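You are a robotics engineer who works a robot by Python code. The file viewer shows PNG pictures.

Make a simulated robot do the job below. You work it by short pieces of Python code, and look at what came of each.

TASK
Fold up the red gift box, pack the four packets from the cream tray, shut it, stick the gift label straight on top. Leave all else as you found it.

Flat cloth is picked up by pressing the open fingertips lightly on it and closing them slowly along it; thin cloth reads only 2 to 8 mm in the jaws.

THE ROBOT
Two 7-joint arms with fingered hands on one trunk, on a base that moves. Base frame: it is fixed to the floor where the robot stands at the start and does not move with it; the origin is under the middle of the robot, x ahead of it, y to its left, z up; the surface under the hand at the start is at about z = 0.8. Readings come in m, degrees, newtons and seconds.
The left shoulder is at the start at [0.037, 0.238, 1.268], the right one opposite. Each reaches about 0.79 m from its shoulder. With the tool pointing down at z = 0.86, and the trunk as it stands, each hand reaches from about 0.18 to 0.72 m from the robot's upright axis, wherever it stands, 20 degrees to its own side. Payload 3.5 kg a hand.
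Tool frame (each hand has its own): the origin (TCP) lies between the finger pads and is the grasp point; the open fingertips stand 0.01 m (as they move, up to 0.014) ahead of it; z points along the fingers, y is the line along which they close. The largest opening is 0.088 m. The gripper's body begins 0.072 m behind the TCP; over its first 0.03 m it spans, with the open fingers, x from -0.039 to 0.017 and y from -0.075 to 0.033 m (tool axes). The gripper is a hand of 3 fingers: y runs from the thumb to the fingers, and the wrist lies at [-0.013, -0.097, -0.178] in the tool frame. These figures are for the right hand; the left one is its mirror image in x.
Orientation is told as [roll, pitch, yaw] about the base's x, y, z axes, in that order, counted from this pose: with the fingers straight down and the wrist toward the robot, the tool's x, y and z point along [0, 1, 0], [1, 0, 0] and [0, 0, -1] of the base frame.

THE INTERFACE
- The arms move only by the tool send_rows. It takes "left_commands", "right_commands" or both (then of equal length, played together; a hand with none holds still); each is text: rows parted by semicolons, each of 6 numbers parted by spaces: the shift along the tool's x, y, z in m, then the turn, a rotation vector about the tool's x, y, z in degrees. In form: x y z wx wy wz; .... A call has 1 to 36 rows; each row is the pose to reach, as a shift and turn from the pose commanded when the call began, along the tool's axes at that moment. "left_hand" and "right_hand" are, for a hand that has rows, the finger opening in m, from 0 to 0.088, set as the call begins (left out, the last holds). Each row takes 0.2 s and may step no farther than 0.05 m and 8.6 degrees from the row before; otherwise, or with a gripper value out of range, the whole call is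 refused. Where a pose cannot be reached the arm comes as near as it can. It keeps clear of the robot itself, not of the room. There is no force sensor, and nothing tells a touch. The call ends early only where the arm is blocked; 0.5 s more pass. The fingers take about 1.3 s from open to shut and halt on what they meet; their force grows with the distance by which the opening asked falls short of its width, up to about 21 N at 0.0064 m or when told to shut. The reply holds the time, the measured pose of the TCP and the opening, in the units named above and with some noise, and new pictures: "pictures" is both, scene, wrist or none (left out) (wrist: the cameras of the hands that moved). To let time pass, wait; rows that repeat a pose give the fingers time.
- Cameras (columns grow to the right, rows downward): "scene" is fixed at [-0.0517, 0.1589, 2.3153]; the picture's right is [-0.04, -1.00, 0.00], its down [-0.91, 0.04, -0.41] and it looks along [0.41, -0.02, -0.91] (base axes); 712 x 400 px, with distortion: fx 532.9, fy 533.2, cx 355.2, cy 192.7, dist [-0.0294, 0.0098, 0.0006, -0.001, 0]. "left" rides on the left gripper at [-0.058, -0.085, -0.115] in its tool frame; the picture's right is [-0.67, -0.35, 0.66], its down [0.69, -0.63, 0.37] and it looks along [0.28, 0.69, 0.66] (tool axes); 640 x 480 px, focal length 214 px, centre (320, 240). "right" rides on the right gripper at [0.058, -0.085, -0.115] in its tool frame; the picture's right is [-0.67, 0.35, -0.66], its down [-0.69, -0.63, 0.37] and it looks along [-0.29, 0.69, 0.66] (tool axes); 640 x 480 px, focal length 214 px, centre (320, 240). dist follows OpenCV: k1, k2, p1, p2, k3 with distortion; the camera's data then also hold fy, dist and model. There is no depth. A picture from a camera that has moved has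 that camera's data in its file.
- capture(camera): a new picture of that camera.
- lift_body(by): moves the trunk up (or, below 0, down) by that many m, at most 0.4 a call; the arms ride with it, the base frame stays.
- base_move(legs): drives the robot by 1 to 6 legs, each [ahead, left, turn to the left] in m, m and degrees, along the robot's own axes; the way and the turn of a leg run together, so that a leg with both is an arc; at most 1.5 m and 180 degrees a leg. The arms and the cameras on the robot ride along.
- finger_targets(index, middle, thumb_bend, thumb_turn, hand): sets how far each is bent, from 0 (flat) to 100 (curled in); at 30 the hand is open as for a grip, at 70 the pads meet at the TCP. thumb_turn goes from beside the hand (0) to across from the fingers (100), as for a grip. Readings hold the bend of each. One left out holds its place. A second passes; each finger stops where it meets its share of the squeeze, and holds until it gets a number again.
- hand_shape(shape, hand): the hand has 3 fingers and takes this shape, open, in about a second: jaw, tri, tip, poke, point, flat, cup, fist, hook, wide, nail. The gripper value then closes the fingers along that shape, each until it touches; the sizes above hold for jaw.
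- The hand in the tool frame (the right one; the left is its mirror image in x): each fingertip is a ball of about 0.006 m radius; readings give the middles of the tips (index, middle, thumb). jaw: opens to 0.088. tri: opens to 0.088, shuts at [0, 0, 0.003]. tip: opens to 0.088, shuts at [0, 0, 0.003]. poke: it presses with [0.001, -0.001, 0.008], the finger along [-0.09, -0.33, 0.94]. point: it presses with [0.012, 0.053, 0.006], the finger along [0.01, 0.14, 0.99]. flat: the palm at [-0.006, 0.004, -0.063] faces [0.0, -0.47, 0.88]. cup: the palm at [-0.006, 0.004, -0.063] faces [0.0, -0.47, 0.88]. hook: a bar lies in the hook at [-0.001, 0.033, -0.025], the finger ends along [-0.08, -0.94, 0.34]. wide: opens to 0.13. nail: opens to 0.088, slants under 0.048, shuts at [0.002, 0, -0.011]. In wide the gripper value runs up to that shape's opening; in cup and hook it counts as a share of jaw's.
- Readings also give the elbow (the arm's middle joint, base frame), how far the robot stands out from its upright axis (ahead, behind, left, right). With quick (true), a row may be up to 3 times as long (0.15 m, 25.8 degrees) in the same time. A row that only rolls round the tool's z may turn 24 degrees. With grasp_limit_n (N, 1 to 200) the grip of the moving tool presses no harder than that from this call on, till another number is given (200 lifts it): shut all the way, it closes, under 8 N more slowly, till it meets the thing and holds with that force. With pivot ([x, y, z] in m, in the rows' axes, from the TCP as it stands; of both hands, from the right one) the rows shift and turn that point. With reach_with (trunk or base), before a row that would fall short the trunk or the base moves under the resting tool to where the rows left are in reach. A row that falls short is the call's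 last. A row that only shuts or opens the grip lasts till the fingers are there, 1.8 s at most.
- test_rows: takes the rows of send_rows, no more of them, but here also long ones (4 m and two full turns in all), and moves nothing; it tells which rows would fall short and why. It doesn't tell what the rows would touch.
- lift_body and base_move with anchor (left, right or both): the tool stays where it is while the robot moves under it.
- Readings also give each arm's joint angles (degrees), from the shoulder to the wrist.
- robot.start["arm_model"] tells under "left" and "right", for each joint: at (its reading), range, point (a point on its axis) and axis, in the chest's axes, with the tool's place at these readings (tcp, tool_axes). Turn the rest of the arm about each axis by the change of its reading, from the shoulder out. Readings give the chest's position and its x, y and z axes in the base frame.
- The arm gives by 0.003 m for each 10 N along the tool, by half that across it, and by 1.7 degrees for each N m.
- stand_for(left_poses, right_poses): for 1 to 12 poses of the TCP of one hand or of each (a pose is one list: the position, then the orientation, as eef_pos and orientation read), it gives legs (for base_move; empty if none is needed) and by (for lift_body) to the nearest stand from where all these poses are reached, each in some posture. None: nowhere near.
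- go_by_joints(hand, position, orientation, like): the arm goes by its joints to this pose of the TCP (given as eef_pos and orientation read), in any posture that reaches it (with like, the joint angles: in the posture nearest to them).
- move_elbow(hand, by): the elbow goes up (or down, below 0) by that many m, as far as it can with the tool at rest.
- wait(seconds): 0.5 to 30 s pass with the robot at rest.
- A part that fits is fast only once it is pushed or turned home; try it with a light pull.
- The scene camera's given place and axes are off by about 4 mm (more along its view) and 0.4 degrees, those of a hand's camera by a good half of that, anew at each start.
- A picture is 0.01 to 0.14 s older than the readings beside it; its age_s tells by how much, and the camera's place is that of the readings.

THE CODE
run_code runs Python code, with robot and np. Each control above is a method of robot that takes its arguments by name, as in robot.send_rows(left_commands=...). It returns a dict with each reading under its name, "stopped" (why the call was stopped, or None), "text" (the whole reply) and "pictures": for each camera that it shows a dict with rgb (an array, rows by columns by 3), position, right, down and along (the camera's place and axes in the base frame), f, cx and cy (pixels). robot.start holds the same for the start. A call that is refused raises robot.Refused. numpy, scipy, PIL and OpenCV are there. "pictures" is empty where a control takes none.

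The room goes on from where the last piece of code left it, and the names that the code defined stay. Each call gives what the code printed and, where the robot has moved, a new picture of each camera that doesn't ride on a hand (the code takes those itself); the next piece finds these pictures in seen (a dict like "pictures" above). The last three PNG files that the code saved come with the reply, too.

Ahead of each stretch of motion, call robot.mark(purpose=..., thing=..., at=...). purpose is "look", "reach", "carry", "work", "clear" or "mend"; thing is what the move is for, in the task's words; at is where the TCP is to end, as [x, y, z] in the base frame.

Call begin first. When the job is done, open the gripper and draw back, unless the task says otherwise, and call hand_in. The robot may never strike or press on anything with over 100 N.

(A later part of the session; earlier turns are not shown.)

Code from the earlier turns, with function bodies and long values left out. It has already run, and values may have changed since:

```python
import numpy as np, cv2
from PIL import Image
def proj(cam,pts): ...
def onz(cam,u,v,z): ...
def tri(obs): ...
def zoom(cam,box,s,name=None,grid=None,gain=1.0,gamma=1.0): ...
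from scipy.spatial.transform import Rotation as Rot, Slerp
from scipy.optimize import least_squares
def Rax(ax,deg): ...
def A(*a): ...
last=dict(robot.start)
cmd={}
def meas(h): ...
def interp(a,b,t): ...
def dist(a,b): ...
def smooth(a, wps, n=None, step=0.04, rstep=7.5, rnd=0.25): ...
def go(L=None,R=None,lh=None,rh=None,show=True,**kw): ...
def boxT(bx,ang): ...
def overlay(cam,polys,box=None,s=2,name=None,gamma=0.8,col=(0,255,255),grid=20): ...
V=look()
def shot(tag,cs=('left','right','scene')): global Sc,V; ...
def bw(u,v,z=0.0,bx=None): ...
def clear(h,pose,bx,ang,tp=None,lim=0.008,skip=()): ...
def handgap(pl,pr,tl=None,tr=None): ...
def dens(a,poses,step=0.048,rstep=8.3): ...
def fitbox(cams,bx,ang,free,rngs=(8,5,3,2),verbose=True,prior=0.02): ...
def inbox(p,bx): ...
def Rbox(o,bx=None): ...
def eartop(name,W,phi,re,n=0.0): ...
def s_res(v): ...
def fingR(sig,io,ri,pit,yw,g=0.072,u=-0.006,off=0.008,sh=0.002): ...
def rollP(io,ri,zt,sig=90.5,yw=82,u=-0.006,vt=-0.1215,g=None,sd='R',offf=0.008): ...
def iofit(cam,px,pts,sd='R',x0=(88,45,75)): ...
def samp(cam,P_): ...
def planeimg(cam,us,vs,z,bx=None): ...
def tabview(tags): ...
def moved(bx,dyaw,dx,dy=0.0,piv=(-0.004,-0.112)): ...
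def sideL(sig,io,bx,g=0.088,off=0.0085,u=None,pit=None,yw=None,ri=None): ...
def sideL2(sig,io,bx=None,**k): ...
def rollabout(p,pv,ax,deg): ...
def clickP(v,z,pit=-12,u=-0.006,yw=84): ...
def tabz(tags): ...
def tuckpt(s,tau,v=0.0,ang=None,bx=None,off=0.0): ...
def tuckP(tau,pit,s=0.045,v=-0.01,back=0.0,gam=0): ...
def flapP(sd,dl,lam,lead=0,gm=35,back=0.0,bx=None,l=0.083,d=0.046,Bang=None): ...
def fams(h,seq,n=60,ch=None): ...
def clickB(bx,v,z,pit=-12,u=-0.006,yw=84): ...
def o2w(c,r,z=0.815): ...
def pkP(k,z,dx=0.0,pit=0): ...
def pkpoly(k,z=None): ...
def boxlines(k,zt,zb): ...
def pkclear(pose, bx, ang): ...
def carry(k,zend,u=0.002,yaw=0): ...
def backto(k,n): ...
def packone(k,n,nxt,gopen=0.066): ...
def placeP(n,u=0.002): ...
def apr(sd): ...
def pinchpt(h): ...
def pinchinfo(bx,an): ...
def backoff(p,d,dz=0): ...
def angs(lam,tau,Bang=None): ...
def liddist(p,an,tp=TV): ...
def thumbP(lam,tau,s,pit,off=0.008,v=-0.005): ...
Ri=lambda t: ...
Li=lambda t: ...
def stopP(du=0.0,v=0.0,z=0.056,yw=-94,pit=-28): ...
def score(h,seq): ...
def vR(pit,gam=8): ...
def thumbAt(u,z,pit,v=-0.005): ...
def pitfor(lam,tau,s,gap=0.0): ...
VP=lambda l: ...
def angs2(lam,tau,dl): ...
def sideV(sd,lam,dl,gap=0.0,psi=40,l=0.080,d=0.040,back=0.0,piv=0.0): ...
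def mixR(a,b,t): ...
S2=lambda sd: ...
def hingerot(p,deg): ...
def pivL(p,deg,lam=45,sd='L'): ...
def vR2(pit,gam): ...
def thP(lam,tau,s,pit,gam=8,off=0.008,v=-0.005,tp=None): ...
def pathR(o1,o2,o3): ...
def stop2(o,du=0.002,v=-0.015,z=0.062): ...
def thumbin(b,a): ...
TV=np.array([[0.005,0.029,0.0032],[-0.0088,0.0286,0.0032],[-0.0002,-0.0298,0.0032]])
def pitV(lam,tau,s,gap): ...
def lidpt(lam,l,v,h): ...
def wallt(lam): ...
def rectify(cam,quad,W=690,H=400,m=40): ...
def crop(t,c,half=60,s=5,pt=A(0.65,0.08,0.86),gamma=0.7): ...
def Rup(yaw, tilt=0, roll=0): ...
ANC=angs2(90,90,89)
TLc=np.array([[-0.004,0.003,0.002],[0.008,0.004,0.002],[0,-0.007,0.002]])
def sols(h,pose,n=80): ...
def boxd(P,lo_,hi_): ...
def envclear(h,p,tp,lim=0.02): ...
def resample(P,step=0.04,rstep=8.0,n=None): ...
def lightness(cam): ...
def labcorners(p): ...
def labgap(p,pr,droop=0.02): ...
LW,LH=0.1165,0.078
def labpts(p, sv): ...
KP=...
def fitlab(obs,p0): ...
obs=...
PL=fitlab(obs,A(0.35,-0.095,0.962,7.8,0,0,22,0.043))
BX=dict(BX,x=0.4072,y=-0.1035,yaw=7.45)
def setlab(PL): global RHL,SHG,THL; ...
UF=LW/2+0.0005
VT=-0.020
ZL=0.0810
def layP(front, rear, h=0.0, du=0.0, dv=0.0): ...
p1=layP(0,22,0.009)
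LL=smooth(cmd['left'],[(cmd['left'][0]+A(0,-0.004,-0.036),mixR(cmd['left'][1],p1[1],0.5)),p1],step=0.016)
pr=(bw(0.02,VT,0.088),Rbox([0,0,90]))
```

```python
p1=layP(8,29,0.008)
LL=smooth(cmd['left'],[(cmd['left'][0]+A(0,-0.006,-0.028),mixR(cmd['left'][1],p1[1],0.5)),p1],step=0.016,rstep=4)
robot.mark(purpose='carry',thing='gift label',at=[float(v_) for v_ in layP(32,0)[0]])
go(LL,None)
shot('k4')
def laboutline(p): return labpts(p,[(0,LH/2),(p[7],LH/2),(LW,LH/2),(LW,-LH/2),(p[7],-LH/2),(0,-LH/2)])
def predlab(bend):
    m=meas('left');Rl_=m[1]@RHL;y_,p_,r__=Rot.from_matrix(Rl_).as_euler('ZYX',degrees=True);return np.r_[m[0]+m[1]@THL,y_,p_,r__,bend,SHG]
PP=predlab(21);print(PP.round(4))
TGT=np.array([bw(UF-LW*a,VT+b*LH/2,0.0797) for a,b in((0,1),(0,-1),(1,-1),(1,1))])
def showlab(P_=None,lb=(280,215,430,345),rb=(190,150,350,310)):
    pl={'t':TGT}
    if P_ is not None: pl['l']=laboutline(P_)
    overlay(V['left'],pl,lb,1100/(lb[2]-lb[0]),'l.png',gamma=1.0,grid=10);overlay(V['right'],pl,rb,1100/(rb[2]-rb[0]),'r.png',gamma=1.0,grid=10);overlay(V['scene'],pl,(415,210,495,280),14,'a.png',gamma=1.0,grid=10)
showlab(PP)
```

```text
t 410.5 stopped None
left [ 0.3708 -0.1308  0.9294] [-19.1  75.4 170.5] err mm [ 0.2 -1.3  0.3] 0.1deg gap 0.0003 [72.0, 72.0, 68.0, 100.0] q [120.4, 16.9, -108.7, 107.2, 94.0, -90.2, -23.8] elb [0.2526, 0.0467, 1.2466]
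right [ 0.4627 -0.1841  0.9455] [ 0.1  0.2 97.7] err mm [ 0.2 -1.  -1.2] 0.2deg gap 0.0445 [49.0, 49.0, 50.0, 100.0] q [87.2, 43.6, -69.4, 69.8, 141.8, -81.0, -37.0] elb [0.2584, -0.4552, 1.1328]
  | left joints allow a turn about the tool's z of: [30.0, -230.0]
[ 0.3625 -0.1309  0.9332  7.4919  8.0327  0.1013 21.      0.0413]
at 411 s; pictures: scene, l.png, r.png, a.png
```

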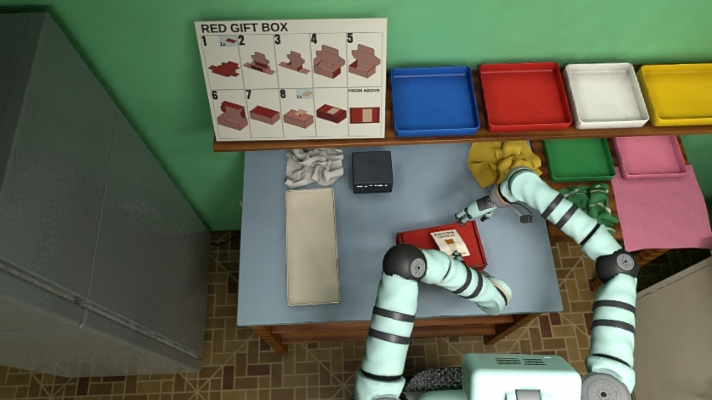

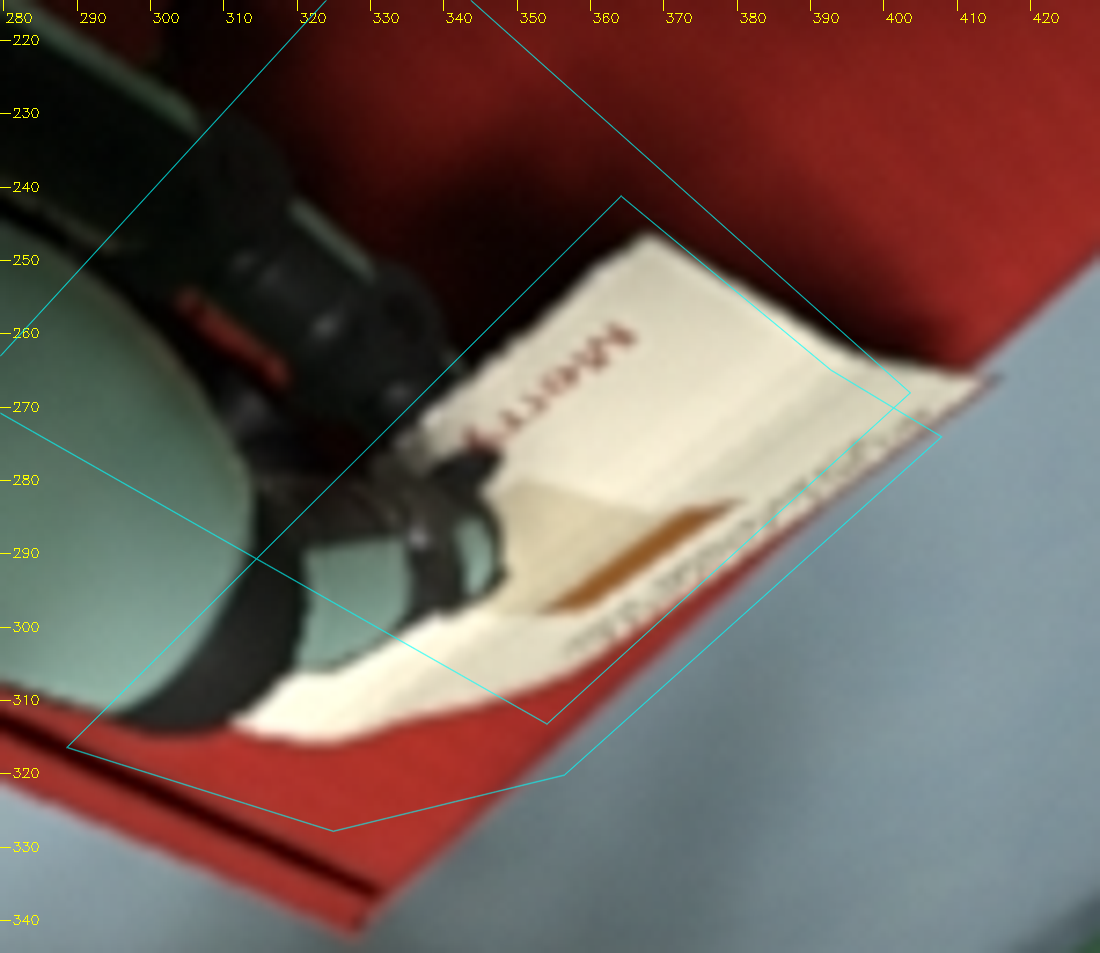

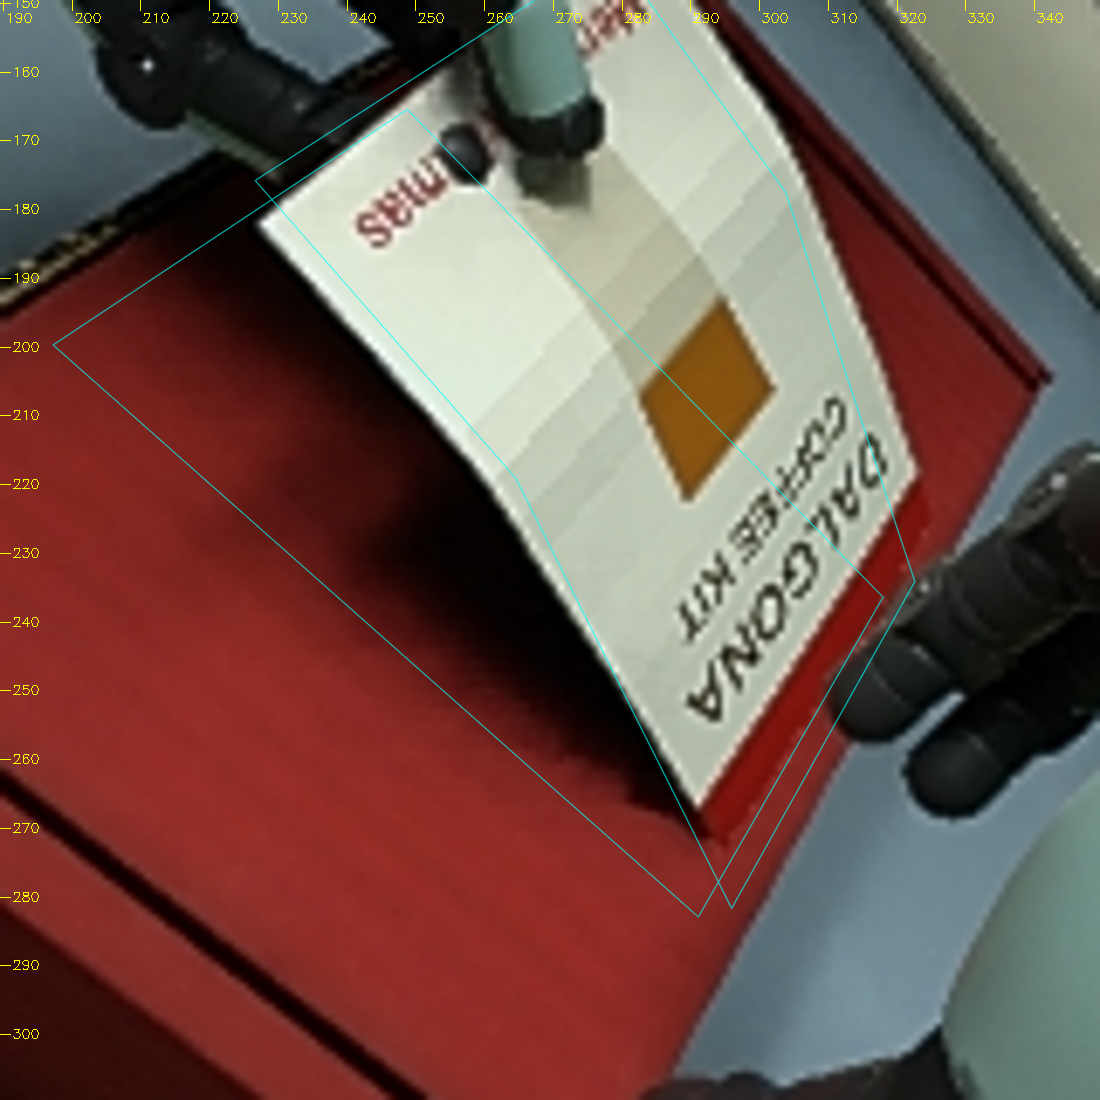

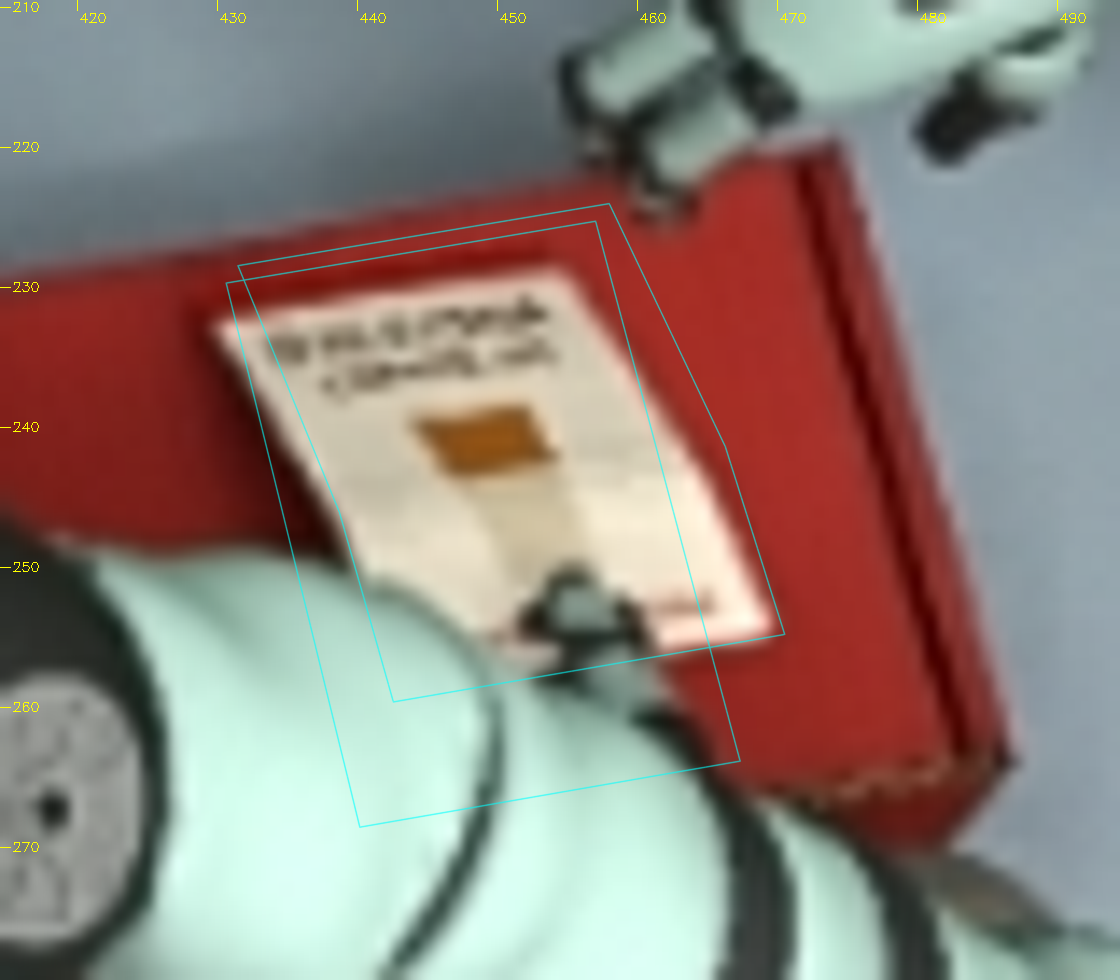

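```python
KP.update(sL=(0.1052,LH/2),sR=(0.1052,-LH/2))
obs=[('left','FL',(367.8,246.0)),('left','BL',(415.7,266.0)),('left','oNL',(372.5,283.8)),('left','oFL',(381,282.8)),('left','oFR',(358,298)),('left','oNR',(352.5,297.8)),
('right','FR',(226.8,182)),('right','sR',(291,267.3)),('right','sL',(323,217.8)),('right','BR',(293.5,273.5)),('right','oNR',(282.6,207.2)),('right','oNL',(294.7,192.3)),('right','oFL',(302.5,206)),('right','oFR',(289.3,222.8)),
('scene','FR',(469.8,254.8)),('scene','sL',(429.3,232.6)),('scene','sR',(454.5,228.6))]
PL=fitlab(obs,PP);print(last['left_fingertips'])
m=meas('left');Rl_=Rax('z',PL[3])@Rax('y',PL[4])@Rax('x',PL[5]);print('change in pinch (label axes)',np.degrees(Rot.from_matrix(RHL.T@m[1].T@Rl_).as_rotvec()).round(1),(m[1].T@(PL[:3]-m[0])-THL).round(4))
showlab(PL)
```

```text
label [ 0.3624 -0.1305  0.9344 12.1077 12.7915 10.5157 18.1433  0.0405] res [-0.1  0.3  0.7 -0.3 -0.4  0.5 -0.5 -0.5  1.6 -0.6 -0.3  1.  -0.5 -1.1
 -0.3 -0.  -0.4  0.6  1.2  0.1  0.5 -0.   0.3  0.8 -0.8  0.7  0.3 -0.4
 -0.4  0.3 -0.3 -0.1 -0.2  0.4 -0.2]
{'FL': [-0.0494, 0.0174, 0.1396], 'FR': [-0.0463, -0.0593, 0.1257], 'BL': [0.0547, 0.0302, 0.092], 'BR': [0.0577, -0.0465, 0.0781]}
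[[-0.0079, -0.0014, 0.0023], [0.0098, 0.0022, 0.0005], [-0.0012, -0.0083, 0.0019]]
change in pinch (label axes) [9.6 5.2 4.1] [-0.0005 -0.0011 -0.0003]
at 411 s; pictures: l.png, r.png, a.png
```

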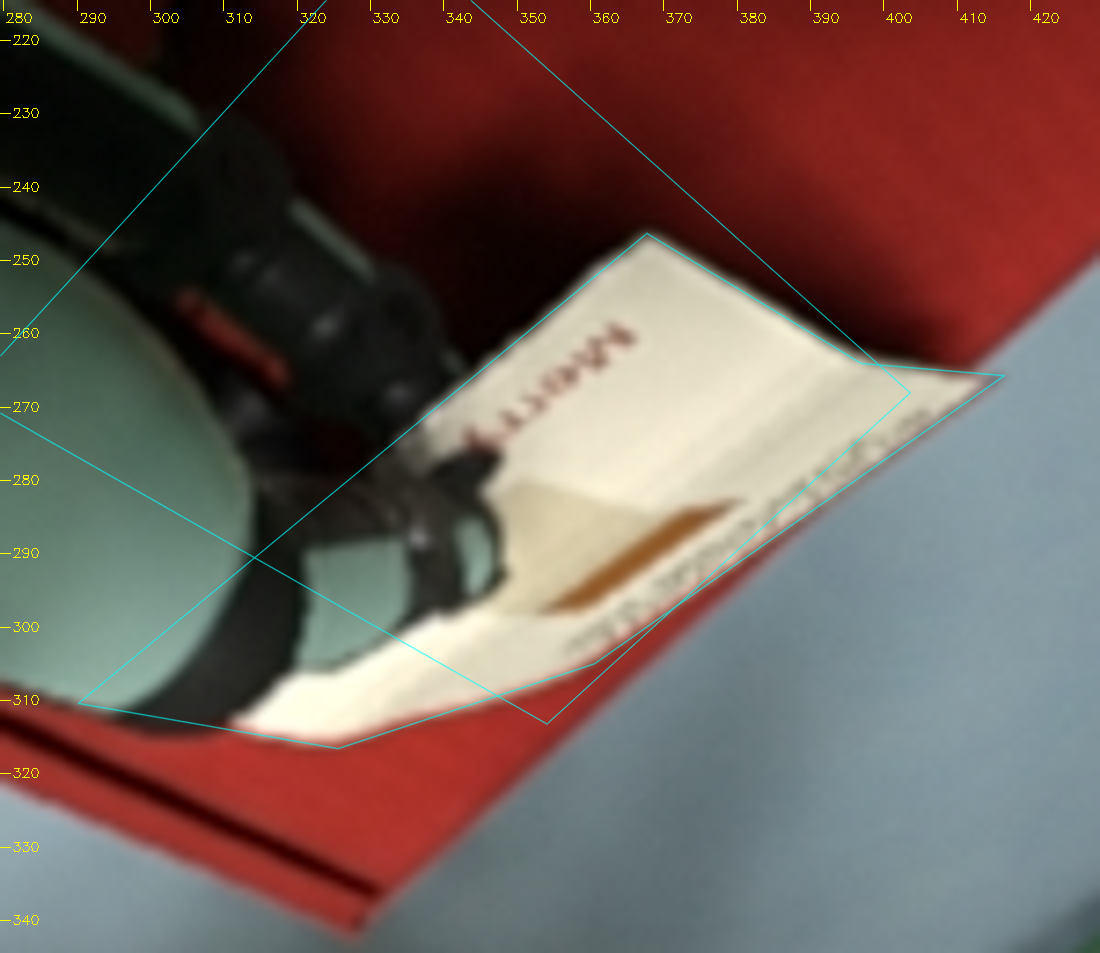

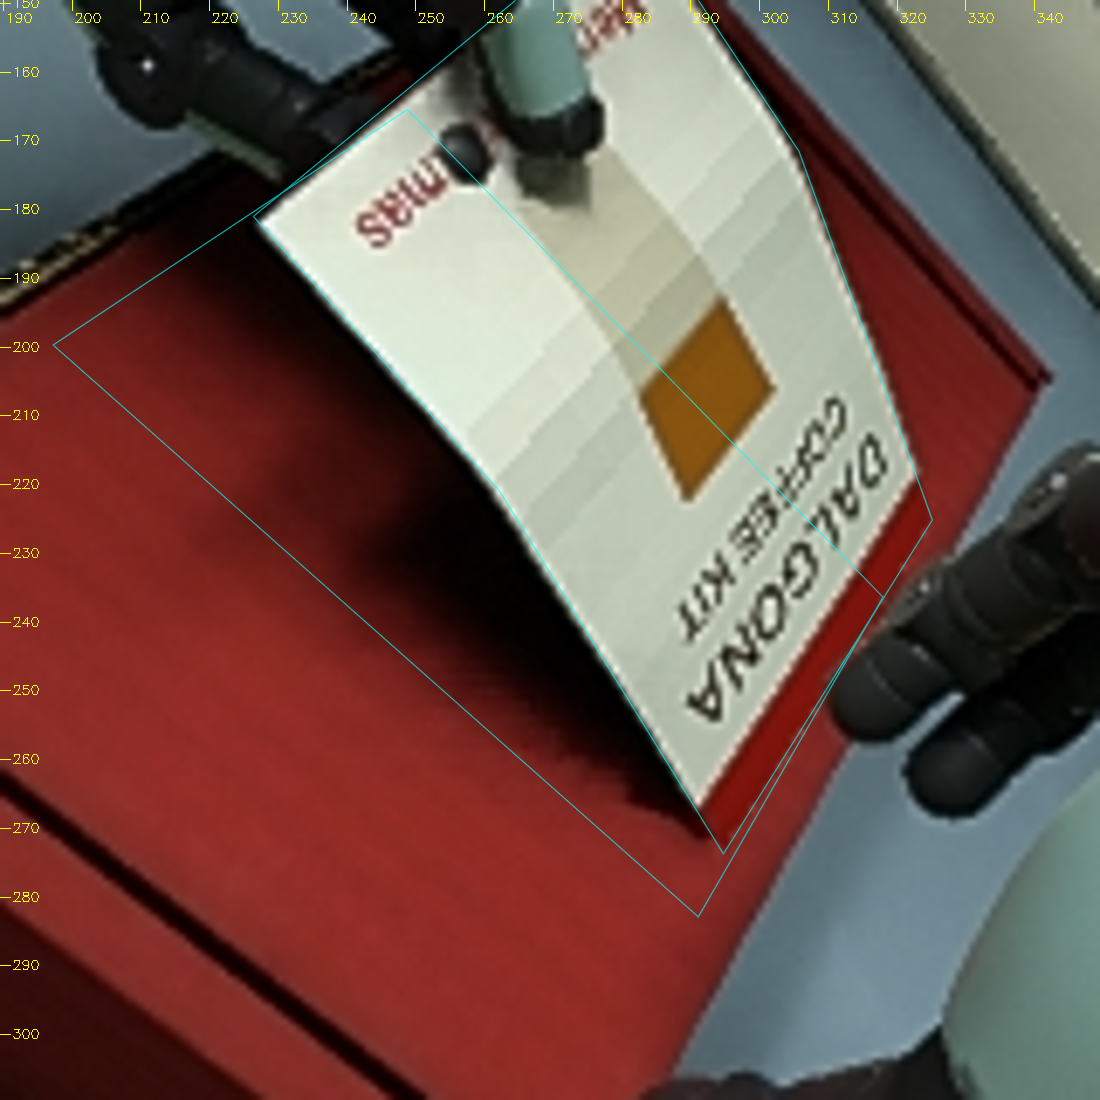

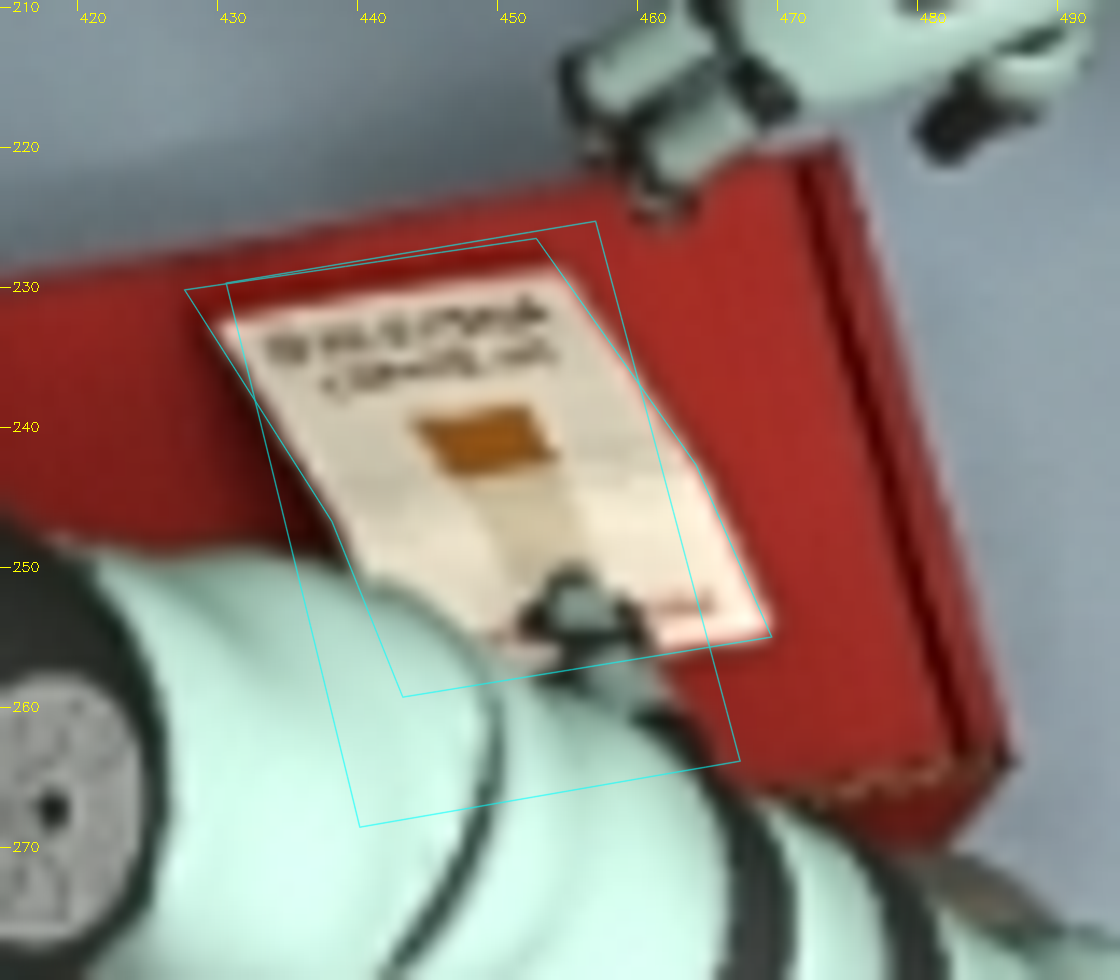

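```python
setlab(PL);SHG=0.041
Ls=[layP(13,31,0.003),layP(15,28,0.001),layP(18,21,0),layP(21,14,0)]
Ls=[interp(cmd['left'],Ls[0],0.55)]+Ls
print([np.round(dist(a,b),3) for a,b in zip([cmd['left']]+Ls,Ls)],[clear('left',p,BX,ANC,TLc,lim=0.006) for p in Ls],score('left',Ls))
assert max(dist(a,b)[1] for a,b in zip([cmd['left']]+Ls,Ls))<8.5
go(Ls,None)
shot('k5');PP=predlab(-7);print(PP.round(4),last['left_fingertips'])
showlab(None,lb=(280,215,440,345),rb=(180,150,350,310))
```

```text
label edge in tool [-0.0021 -0.0027 -0.0091]
[array([0.001, 5.721]), array([0.001, 4.681]), array([0.005, 2.   ]), array([0.008, 3.   ]), array([0.008, 3.   ])] ['', '', '', '', ''] (np.float64(0.011941761553250628), np.float64(31.36414689459893), np.float64(6.919394205306332), array([ 114,   24, -105,  111,   85,  -80,  -27]))
t 412.0 stopped None
left [ 0.3642 -0.1319  0.9086] [  15.    67.6 -158.6] err mm [-1.  -0.1 -1.4] 0.1deg gap 0.0003 [72.0, 72.0, 68.0, 100.0] q [114.5, 24.0, -105.5, 111.4, 85.1, -80.1, -26.3] elb [0.2661, 0.0923, 1.2273]
right [ 0.4628 -0.1846  0.9453] [ 0.2  0.2 97.7] err mm [ 0.3 -1.5 -1.4] 0.3deg gap 0.0445 [49.0, 49.0, 50.0, 100.0] q [87.2, 43.6, -69.4, 69.8, 141.8, -81.0, -37.0] elb [0.2584, -0.4552, 1.1328]
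  | left joints allow a turn about the tool's z of: [50.0, -210.0]
[ 0.3565 -0.1303  0.9143  7.4047 20.9762 -0.0993 -7.      0.041 ] [[-0.0079, -0.0014, 0.0023], [0.0093, 0.002, 0.0018], [-0.0012, -0.0083, 0.0019]]
at 412 s; pictures: scene, l.png, r.png, a.png
```

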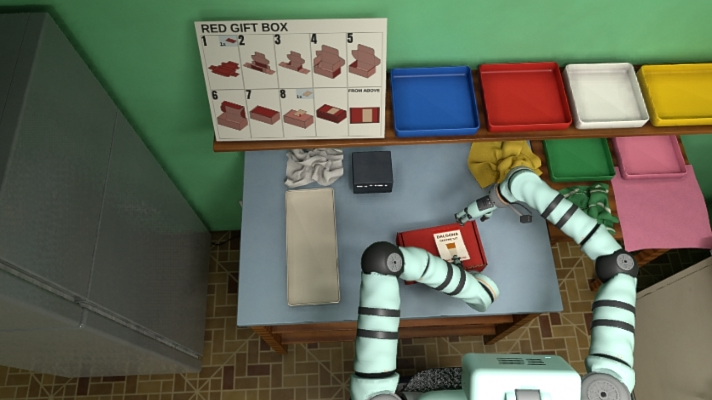

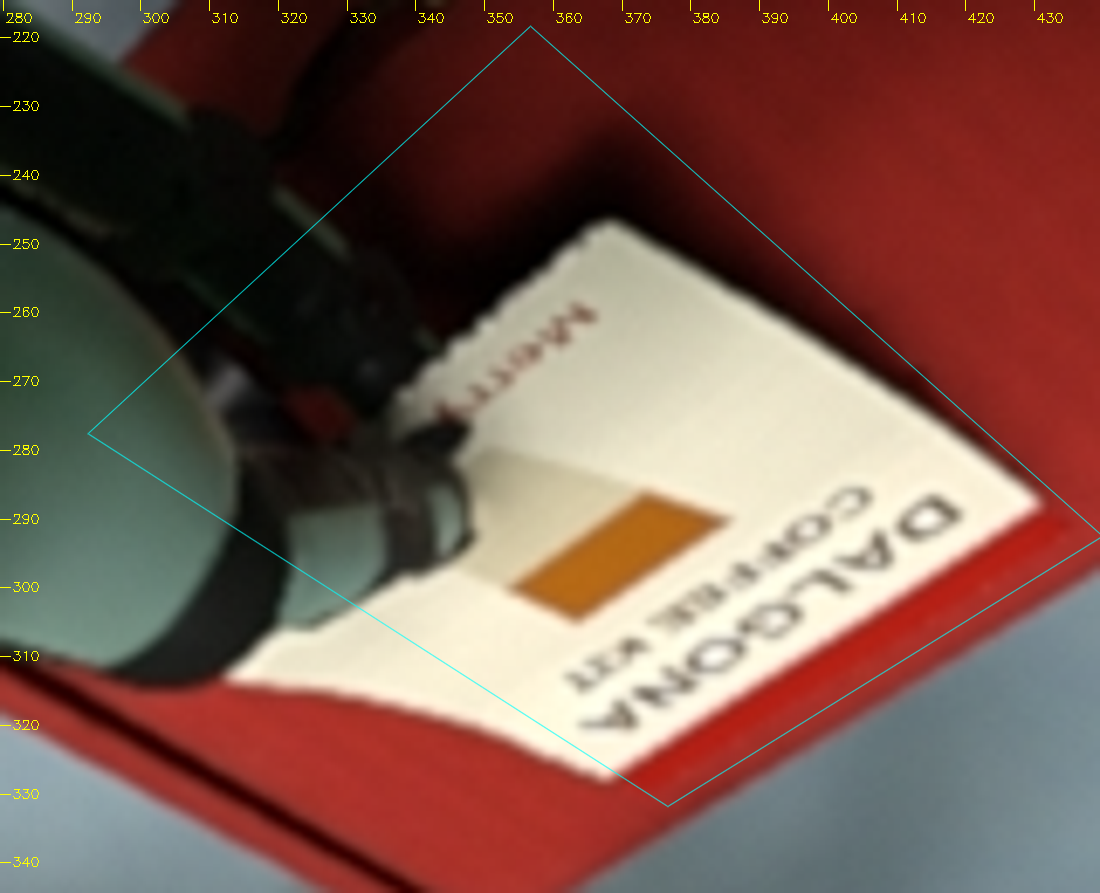

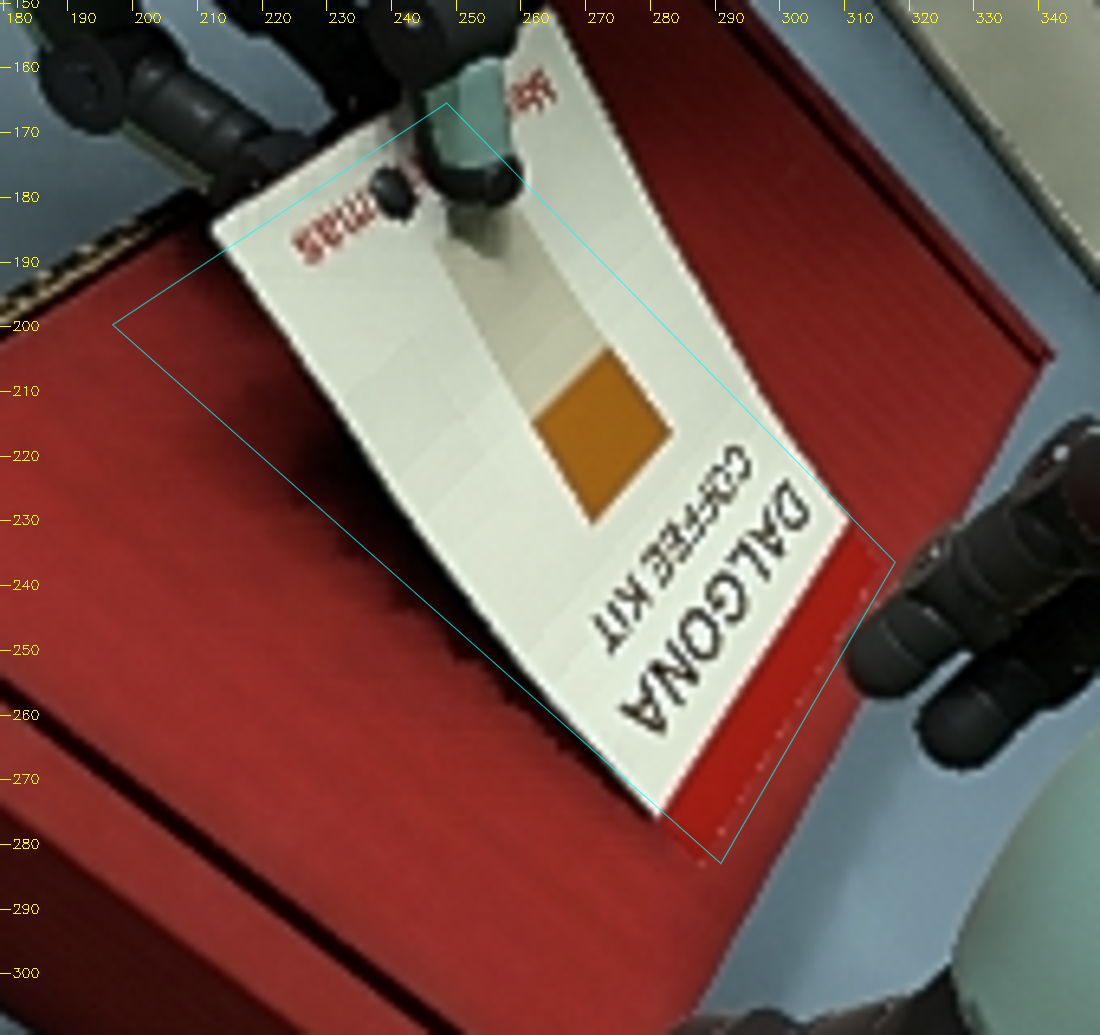

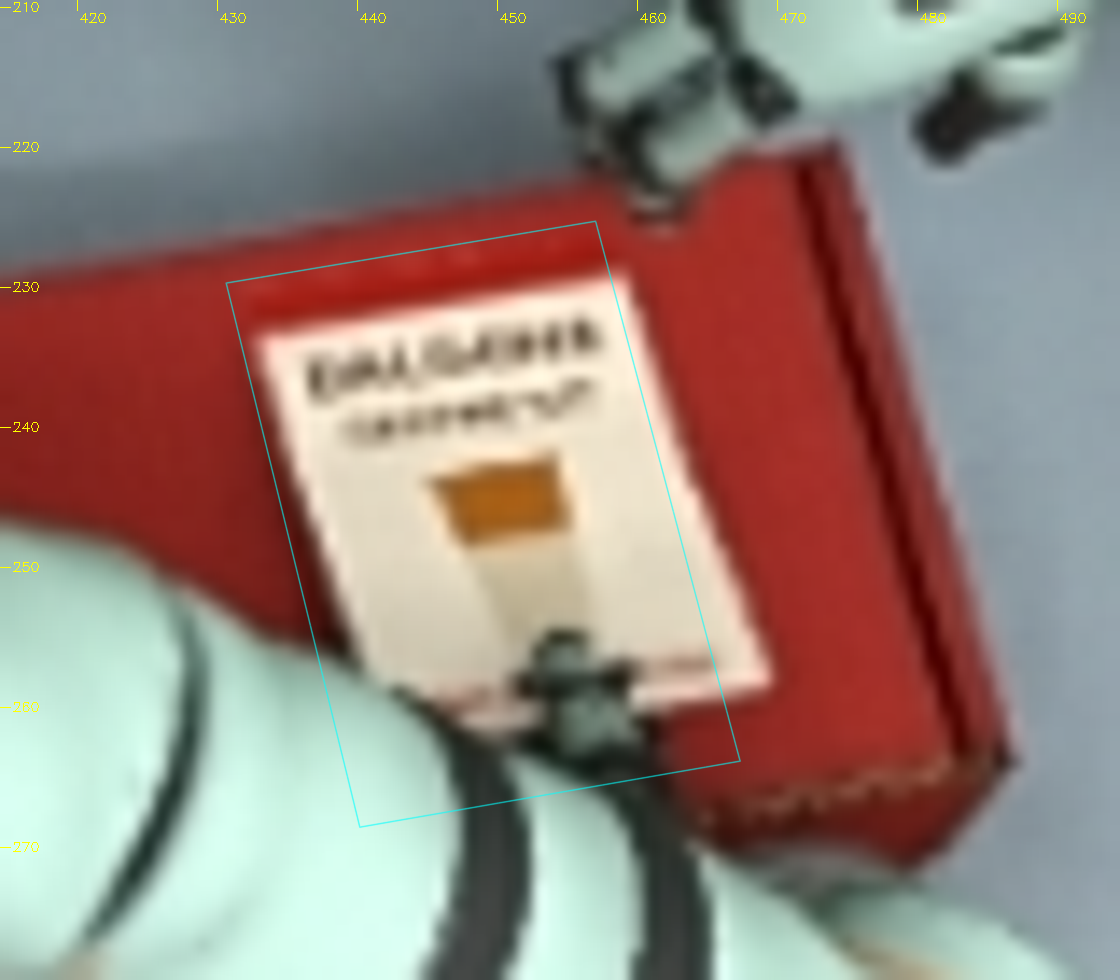

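```python
pts_={'right':((310.8,229.7),(281,276.3)),'left':((431.5,288),(368,328.8)),'scene':((432.6,233.6),(459,228.8))}
for c,(a,b) in pts_.items():
    bc,_=fitbox([V[c]],BX,ANC,['x','y','yaw'],rngs=(3,2,1.5),verbose=False)
    pa,pb=[inbox(onz(V[c],*uv,0.8017+0.0805),bc) for uv in(a,b)];d=pa-pb
    print(c,round(bc['x'],4),round(bc['y'],4),round(bc['yaw'],1),pa.round(4),pb.round(4),'yaw %.1f'%np.degrees(np.arctan2(-d[0],d[1])),'w %.4f'%np.linalg.norm(d))
for k,o_ in dict(sL=[('right',310.8,229.7),('left',431.5,288)],sR=[('right',281,276.3),('left',368,328.8)],oNR=[('right',261.7,215),('left',353.3,300.4)],oNL=[('right',273.5,203),('left',373.7,286)],oFL=[('right',283.7,216.3),('left',385.8,290.3)],oFR=[('right',271.3,230.8),('left',363.5,305.5)],FR=[('right',212,185),('scene',469.8,258.5)]).items():
    p,e=tri([(V[c],u,v) for c,u,v in o_]);print(k,inbox(p,BX).round(4),np.round(e,4))
print(inbox(meas('left')[0],BX))
```

```text
right 0.4072 -0.1041 7.4 [0.0458 0.0182 0.0805] [ 0.0457 -0.0607  0.0805] yaw -0.0 w 0.0788
left 0.4058 -0.1009 7.1 [0.0478 0.0146 0.0805] [ 0.0484 -0.0637  0.0805] yaw 0.5 w 0.0783
scene 0.4076 -0.1029 7.5 [0.0455 0.0158 0.0805] [ 0.0465 -0.0623  0.0805] yaw 0.7 w 0.0781
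sL [0.0457 0.0171 0.0811] [0.0002 0.0002]
sR [ 0.046  -0.0611  0.0807] [0.0005 0.0005]
oNR [-0.0096 -0.033   0.0951] [0.0002 0.0002]
oNL [-0.0096 -0.0102  0.0954] [0.0003 0.0003]
oFL [ 0.0077 -0.0088  0.0901] [0.0002 0.0002]
oFR [ 0.0078 -0.0349  0.0894] [0.0001 0.0001]
FR [-0.0526 -0.0609  0.1125] [0. 0.]
[-0.0463 -0.0226  0.1069]
at 412 s; pictures: none, as the robot has not moved
```

```python
def prs(u,z,v=-0.0215): return (bw(u,v,z),Rbox([0,0,90]))
RR=smooth(cmd['right'],[prs(0.045,0.125,-0.024),prs(0.045,0.096)],step=0.025)+[prs(0.045,0.089),prs(0.045,0.086)]
print(len(RR),min(handgap(cmd['left'],p,TLc,TV) for p in RR),score('right',RR))
robot.mark(purpose='work',thing='gift label',at=[float(v_) for v_ in RR[-1][0]])
go(None,RR)
print(last['right_fingertips'],inbox(meas('right')[0],BX))
shot('k6');showlab(None,lb=(280,215,460,375),rb=(140,120,420,400))
```

```text
7 (np.float64(0.06930176098811118), 'thumb3', 'index3') (np.float64(0.004463860480608092), np.float64(23.015542197989248), np.float64(2.7886701519689225), array([ 85,  33, -72,  65, 134, -73, -38]))
t 413.9 stopped None
left [ 0.3651 -0.1312  0.9092] [  15.1   67.7 -158.5] err mm [-0.1  0.6 -0.8] 0.2deg gap 0.0002 [72.0, 72.0, 68.0, 100.0] q [114.4, 24.1, -105.5, 111.2, 84.9, -80.0, -26.6] elb [0.2673, 0.0931, 1.2275]
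right [ 0.4548 -0.1183  0.8905] [ 0.  -0.2 97.7] err mm [0.2 0.7 2.8] 0.3deg gap 0.0449 [49.0, 49.0, 50.0, 100.0] q [84.2, 33.0, -70.3, 65.3, 133.4, -73.5, -37.4] elb [0.2684, -0.4074, 1.0976]
  | right joints allow a turn about the tool's z of: [180.0, -30.0]
[[0.0048, 0.0296, 0.0027], [-0.0092, 0.0291, 0.004], [0.0003, -0.0283, 0.0021]] [ 0.0453 -0.0208  0.0888]
at 414 s; pictures: scene, l.png, r.png, a.png
```

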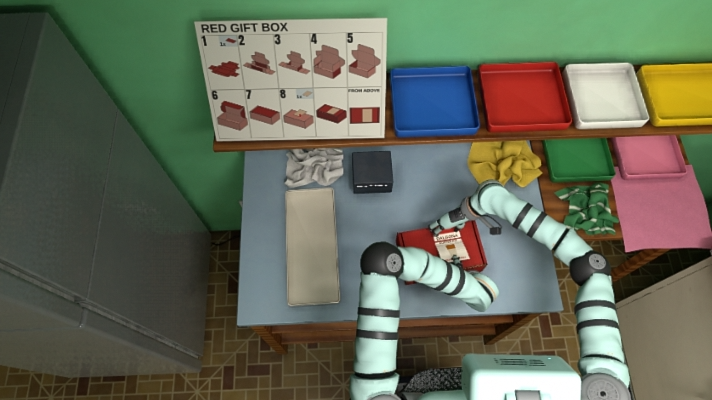

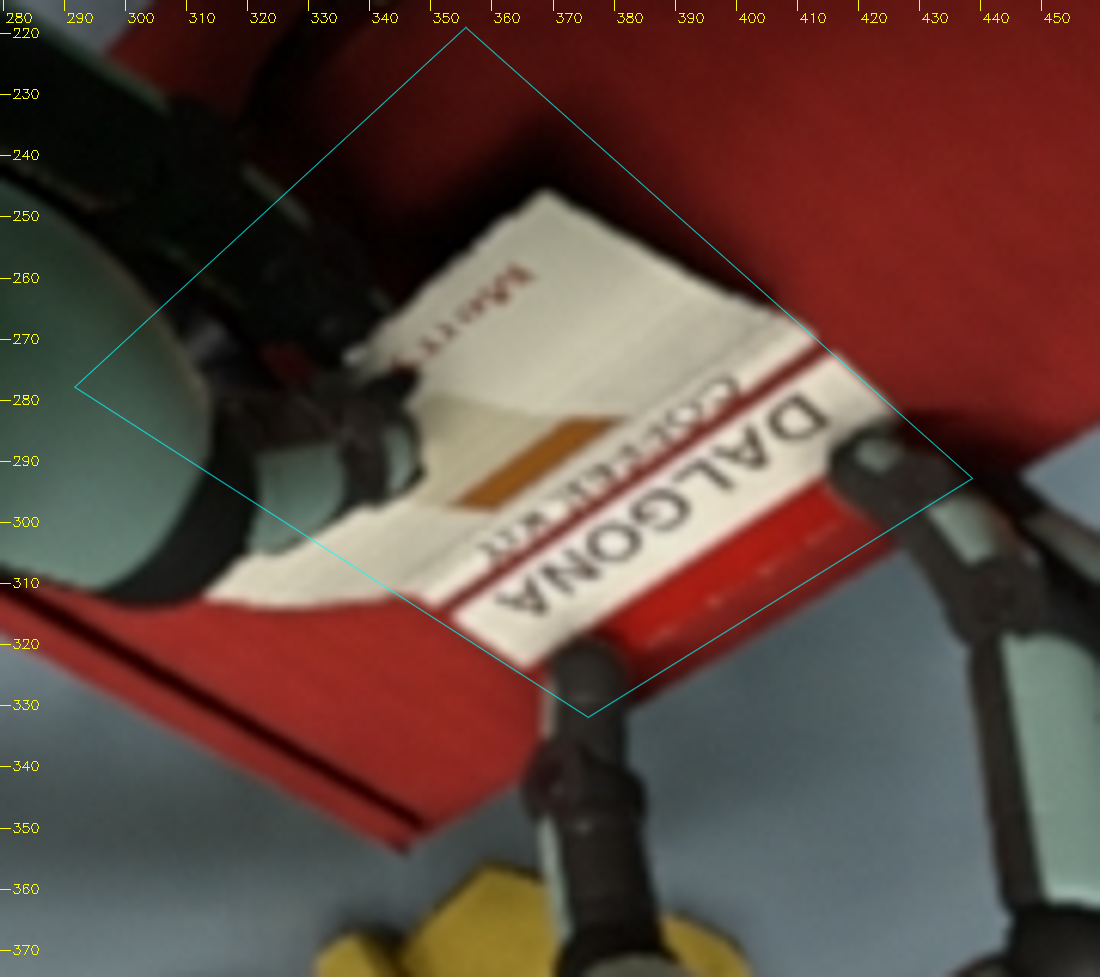

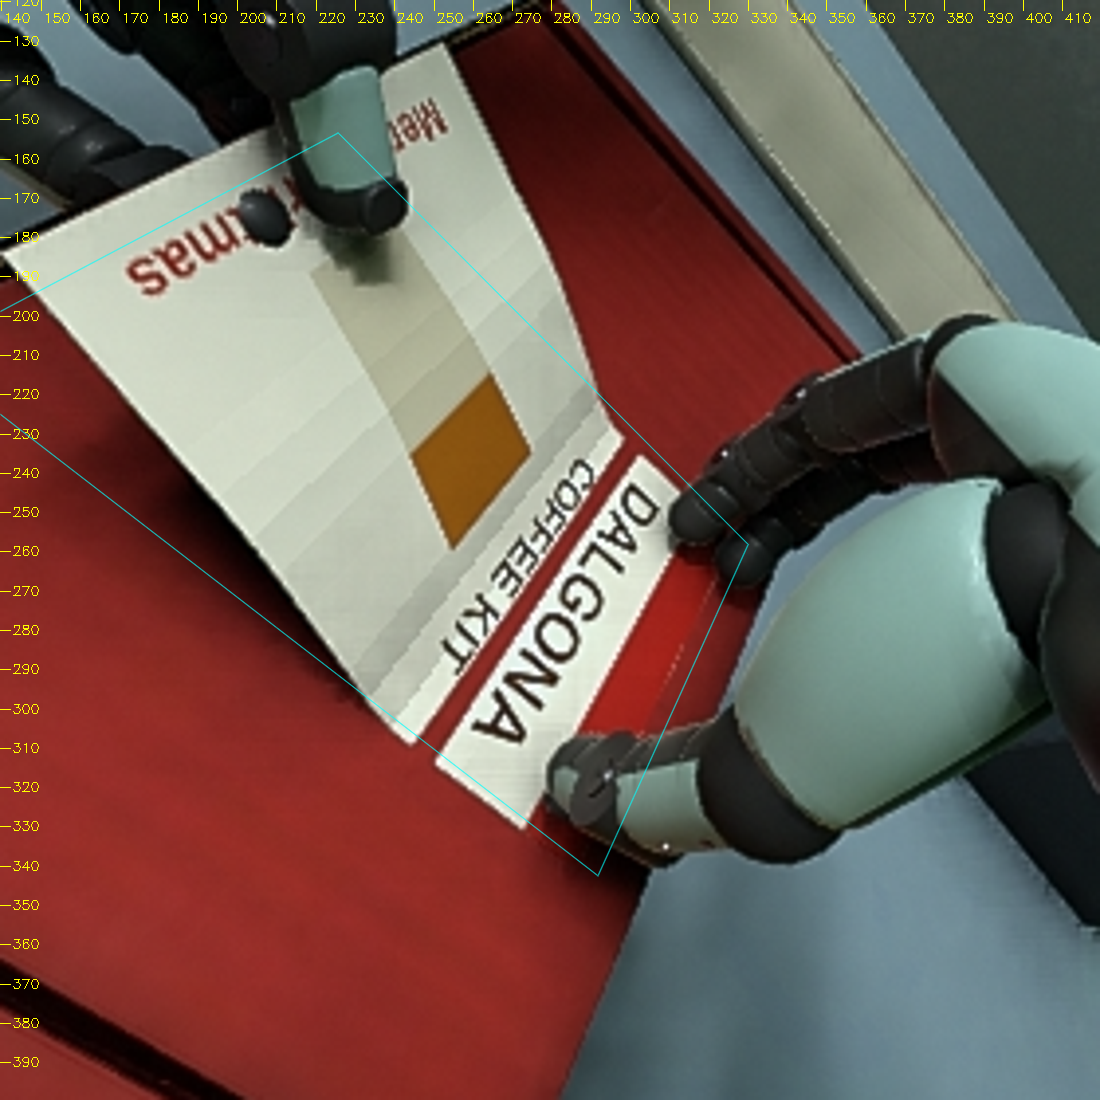

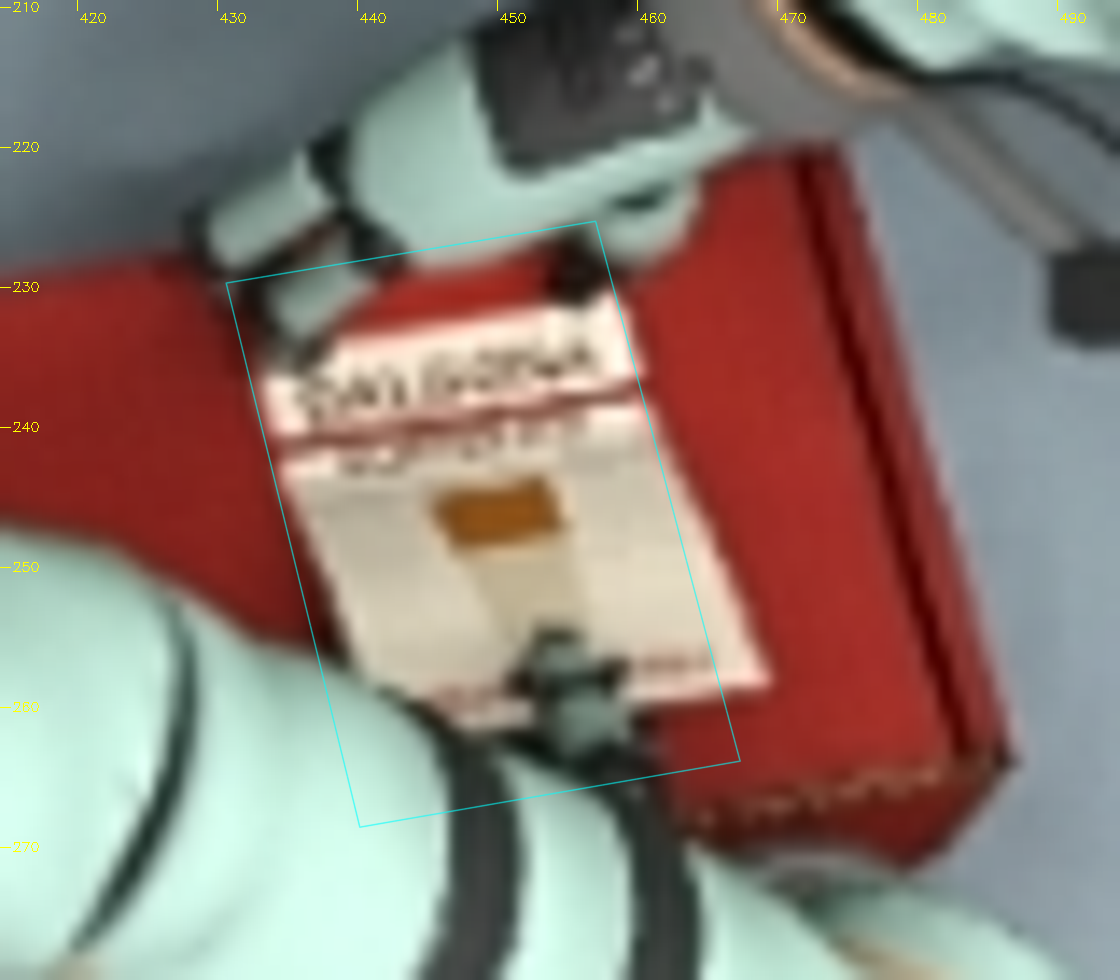

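```python
zl=0.8017+0.0803
im=[]
for c in('right','left','scene'):
    bc,_=fitbox([V[c]],BX,ANC,['x','y','yaw'],rngs=(3,2,1.5),verbose=False);print(c,round(bc['x'],4),round(bc['y'],4),round(bc['yaw'],1))
def boxortho(cam,z=0.0803,ur=(-0.08,0.08),vr=(-0.075,0.035),s=5000,bx=None):
    us=np.arange(ur[1],ur[0],-1/s);vs=np.arange(vr[1],vr[0],-1/s);U_,V_=np.meshgrid(us,vs,indexing='ij')
    Rb,t=boxT(bx or BX,{})['base'];P3=np.stack([U_,V_,np.full_like(U_,z)],-1)@Rb.T+t
    uv=proj(cam,P3).astype(np.float32);im=cv2.remap(cam['rgb'],uv[...,0],uv[...,1],cv2.INTER_CUBIC);ov=im.copy()
    for u in np.arange(np.ceil(ur[0]/0.01)*0.01,ur[1],0.01):
        r=int(round((ur[1]-u)*s));cv2.line(ov,(0,r),(im.shape[1],r),(0,255,255),1);cv2.putText(im,'%.2f'%u,(2,r-2),0,0.4,(255,255,0),1);cv2.putText(ov,'%.2f'%u,(2,r-2),0,0.4,(255,255,0),1)
    for v in np.arange(np.ceil(vr[0]/0.02)*0.02,vr[1],0.02):
        c=int(round((vr[1]-v)*s));cv2.line(ov,(c,0),(c,im.shape[0]),(0,255,255),1);cv2.putText(im,'%.2f'%v,(c+2,12),0,0.4,(255,255,0),1);cv2.putText(ov,'%.2f'%v,(c+2,12),0,0.4,(255,255,0),1)
    return cv2.addWeighted(im,0.7,ov,0.3,0)
Image.fromarray(np.hstack([boxortho(V[c]) for c in('right','left','scene')])).save('a.png')
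```

```text
right 0.4083 -0.1029 7.9
left 0.4055 -0.1005 7.2
scene 0.4073 -0.1026 7.3
at 414 s; pictures: a.png
```

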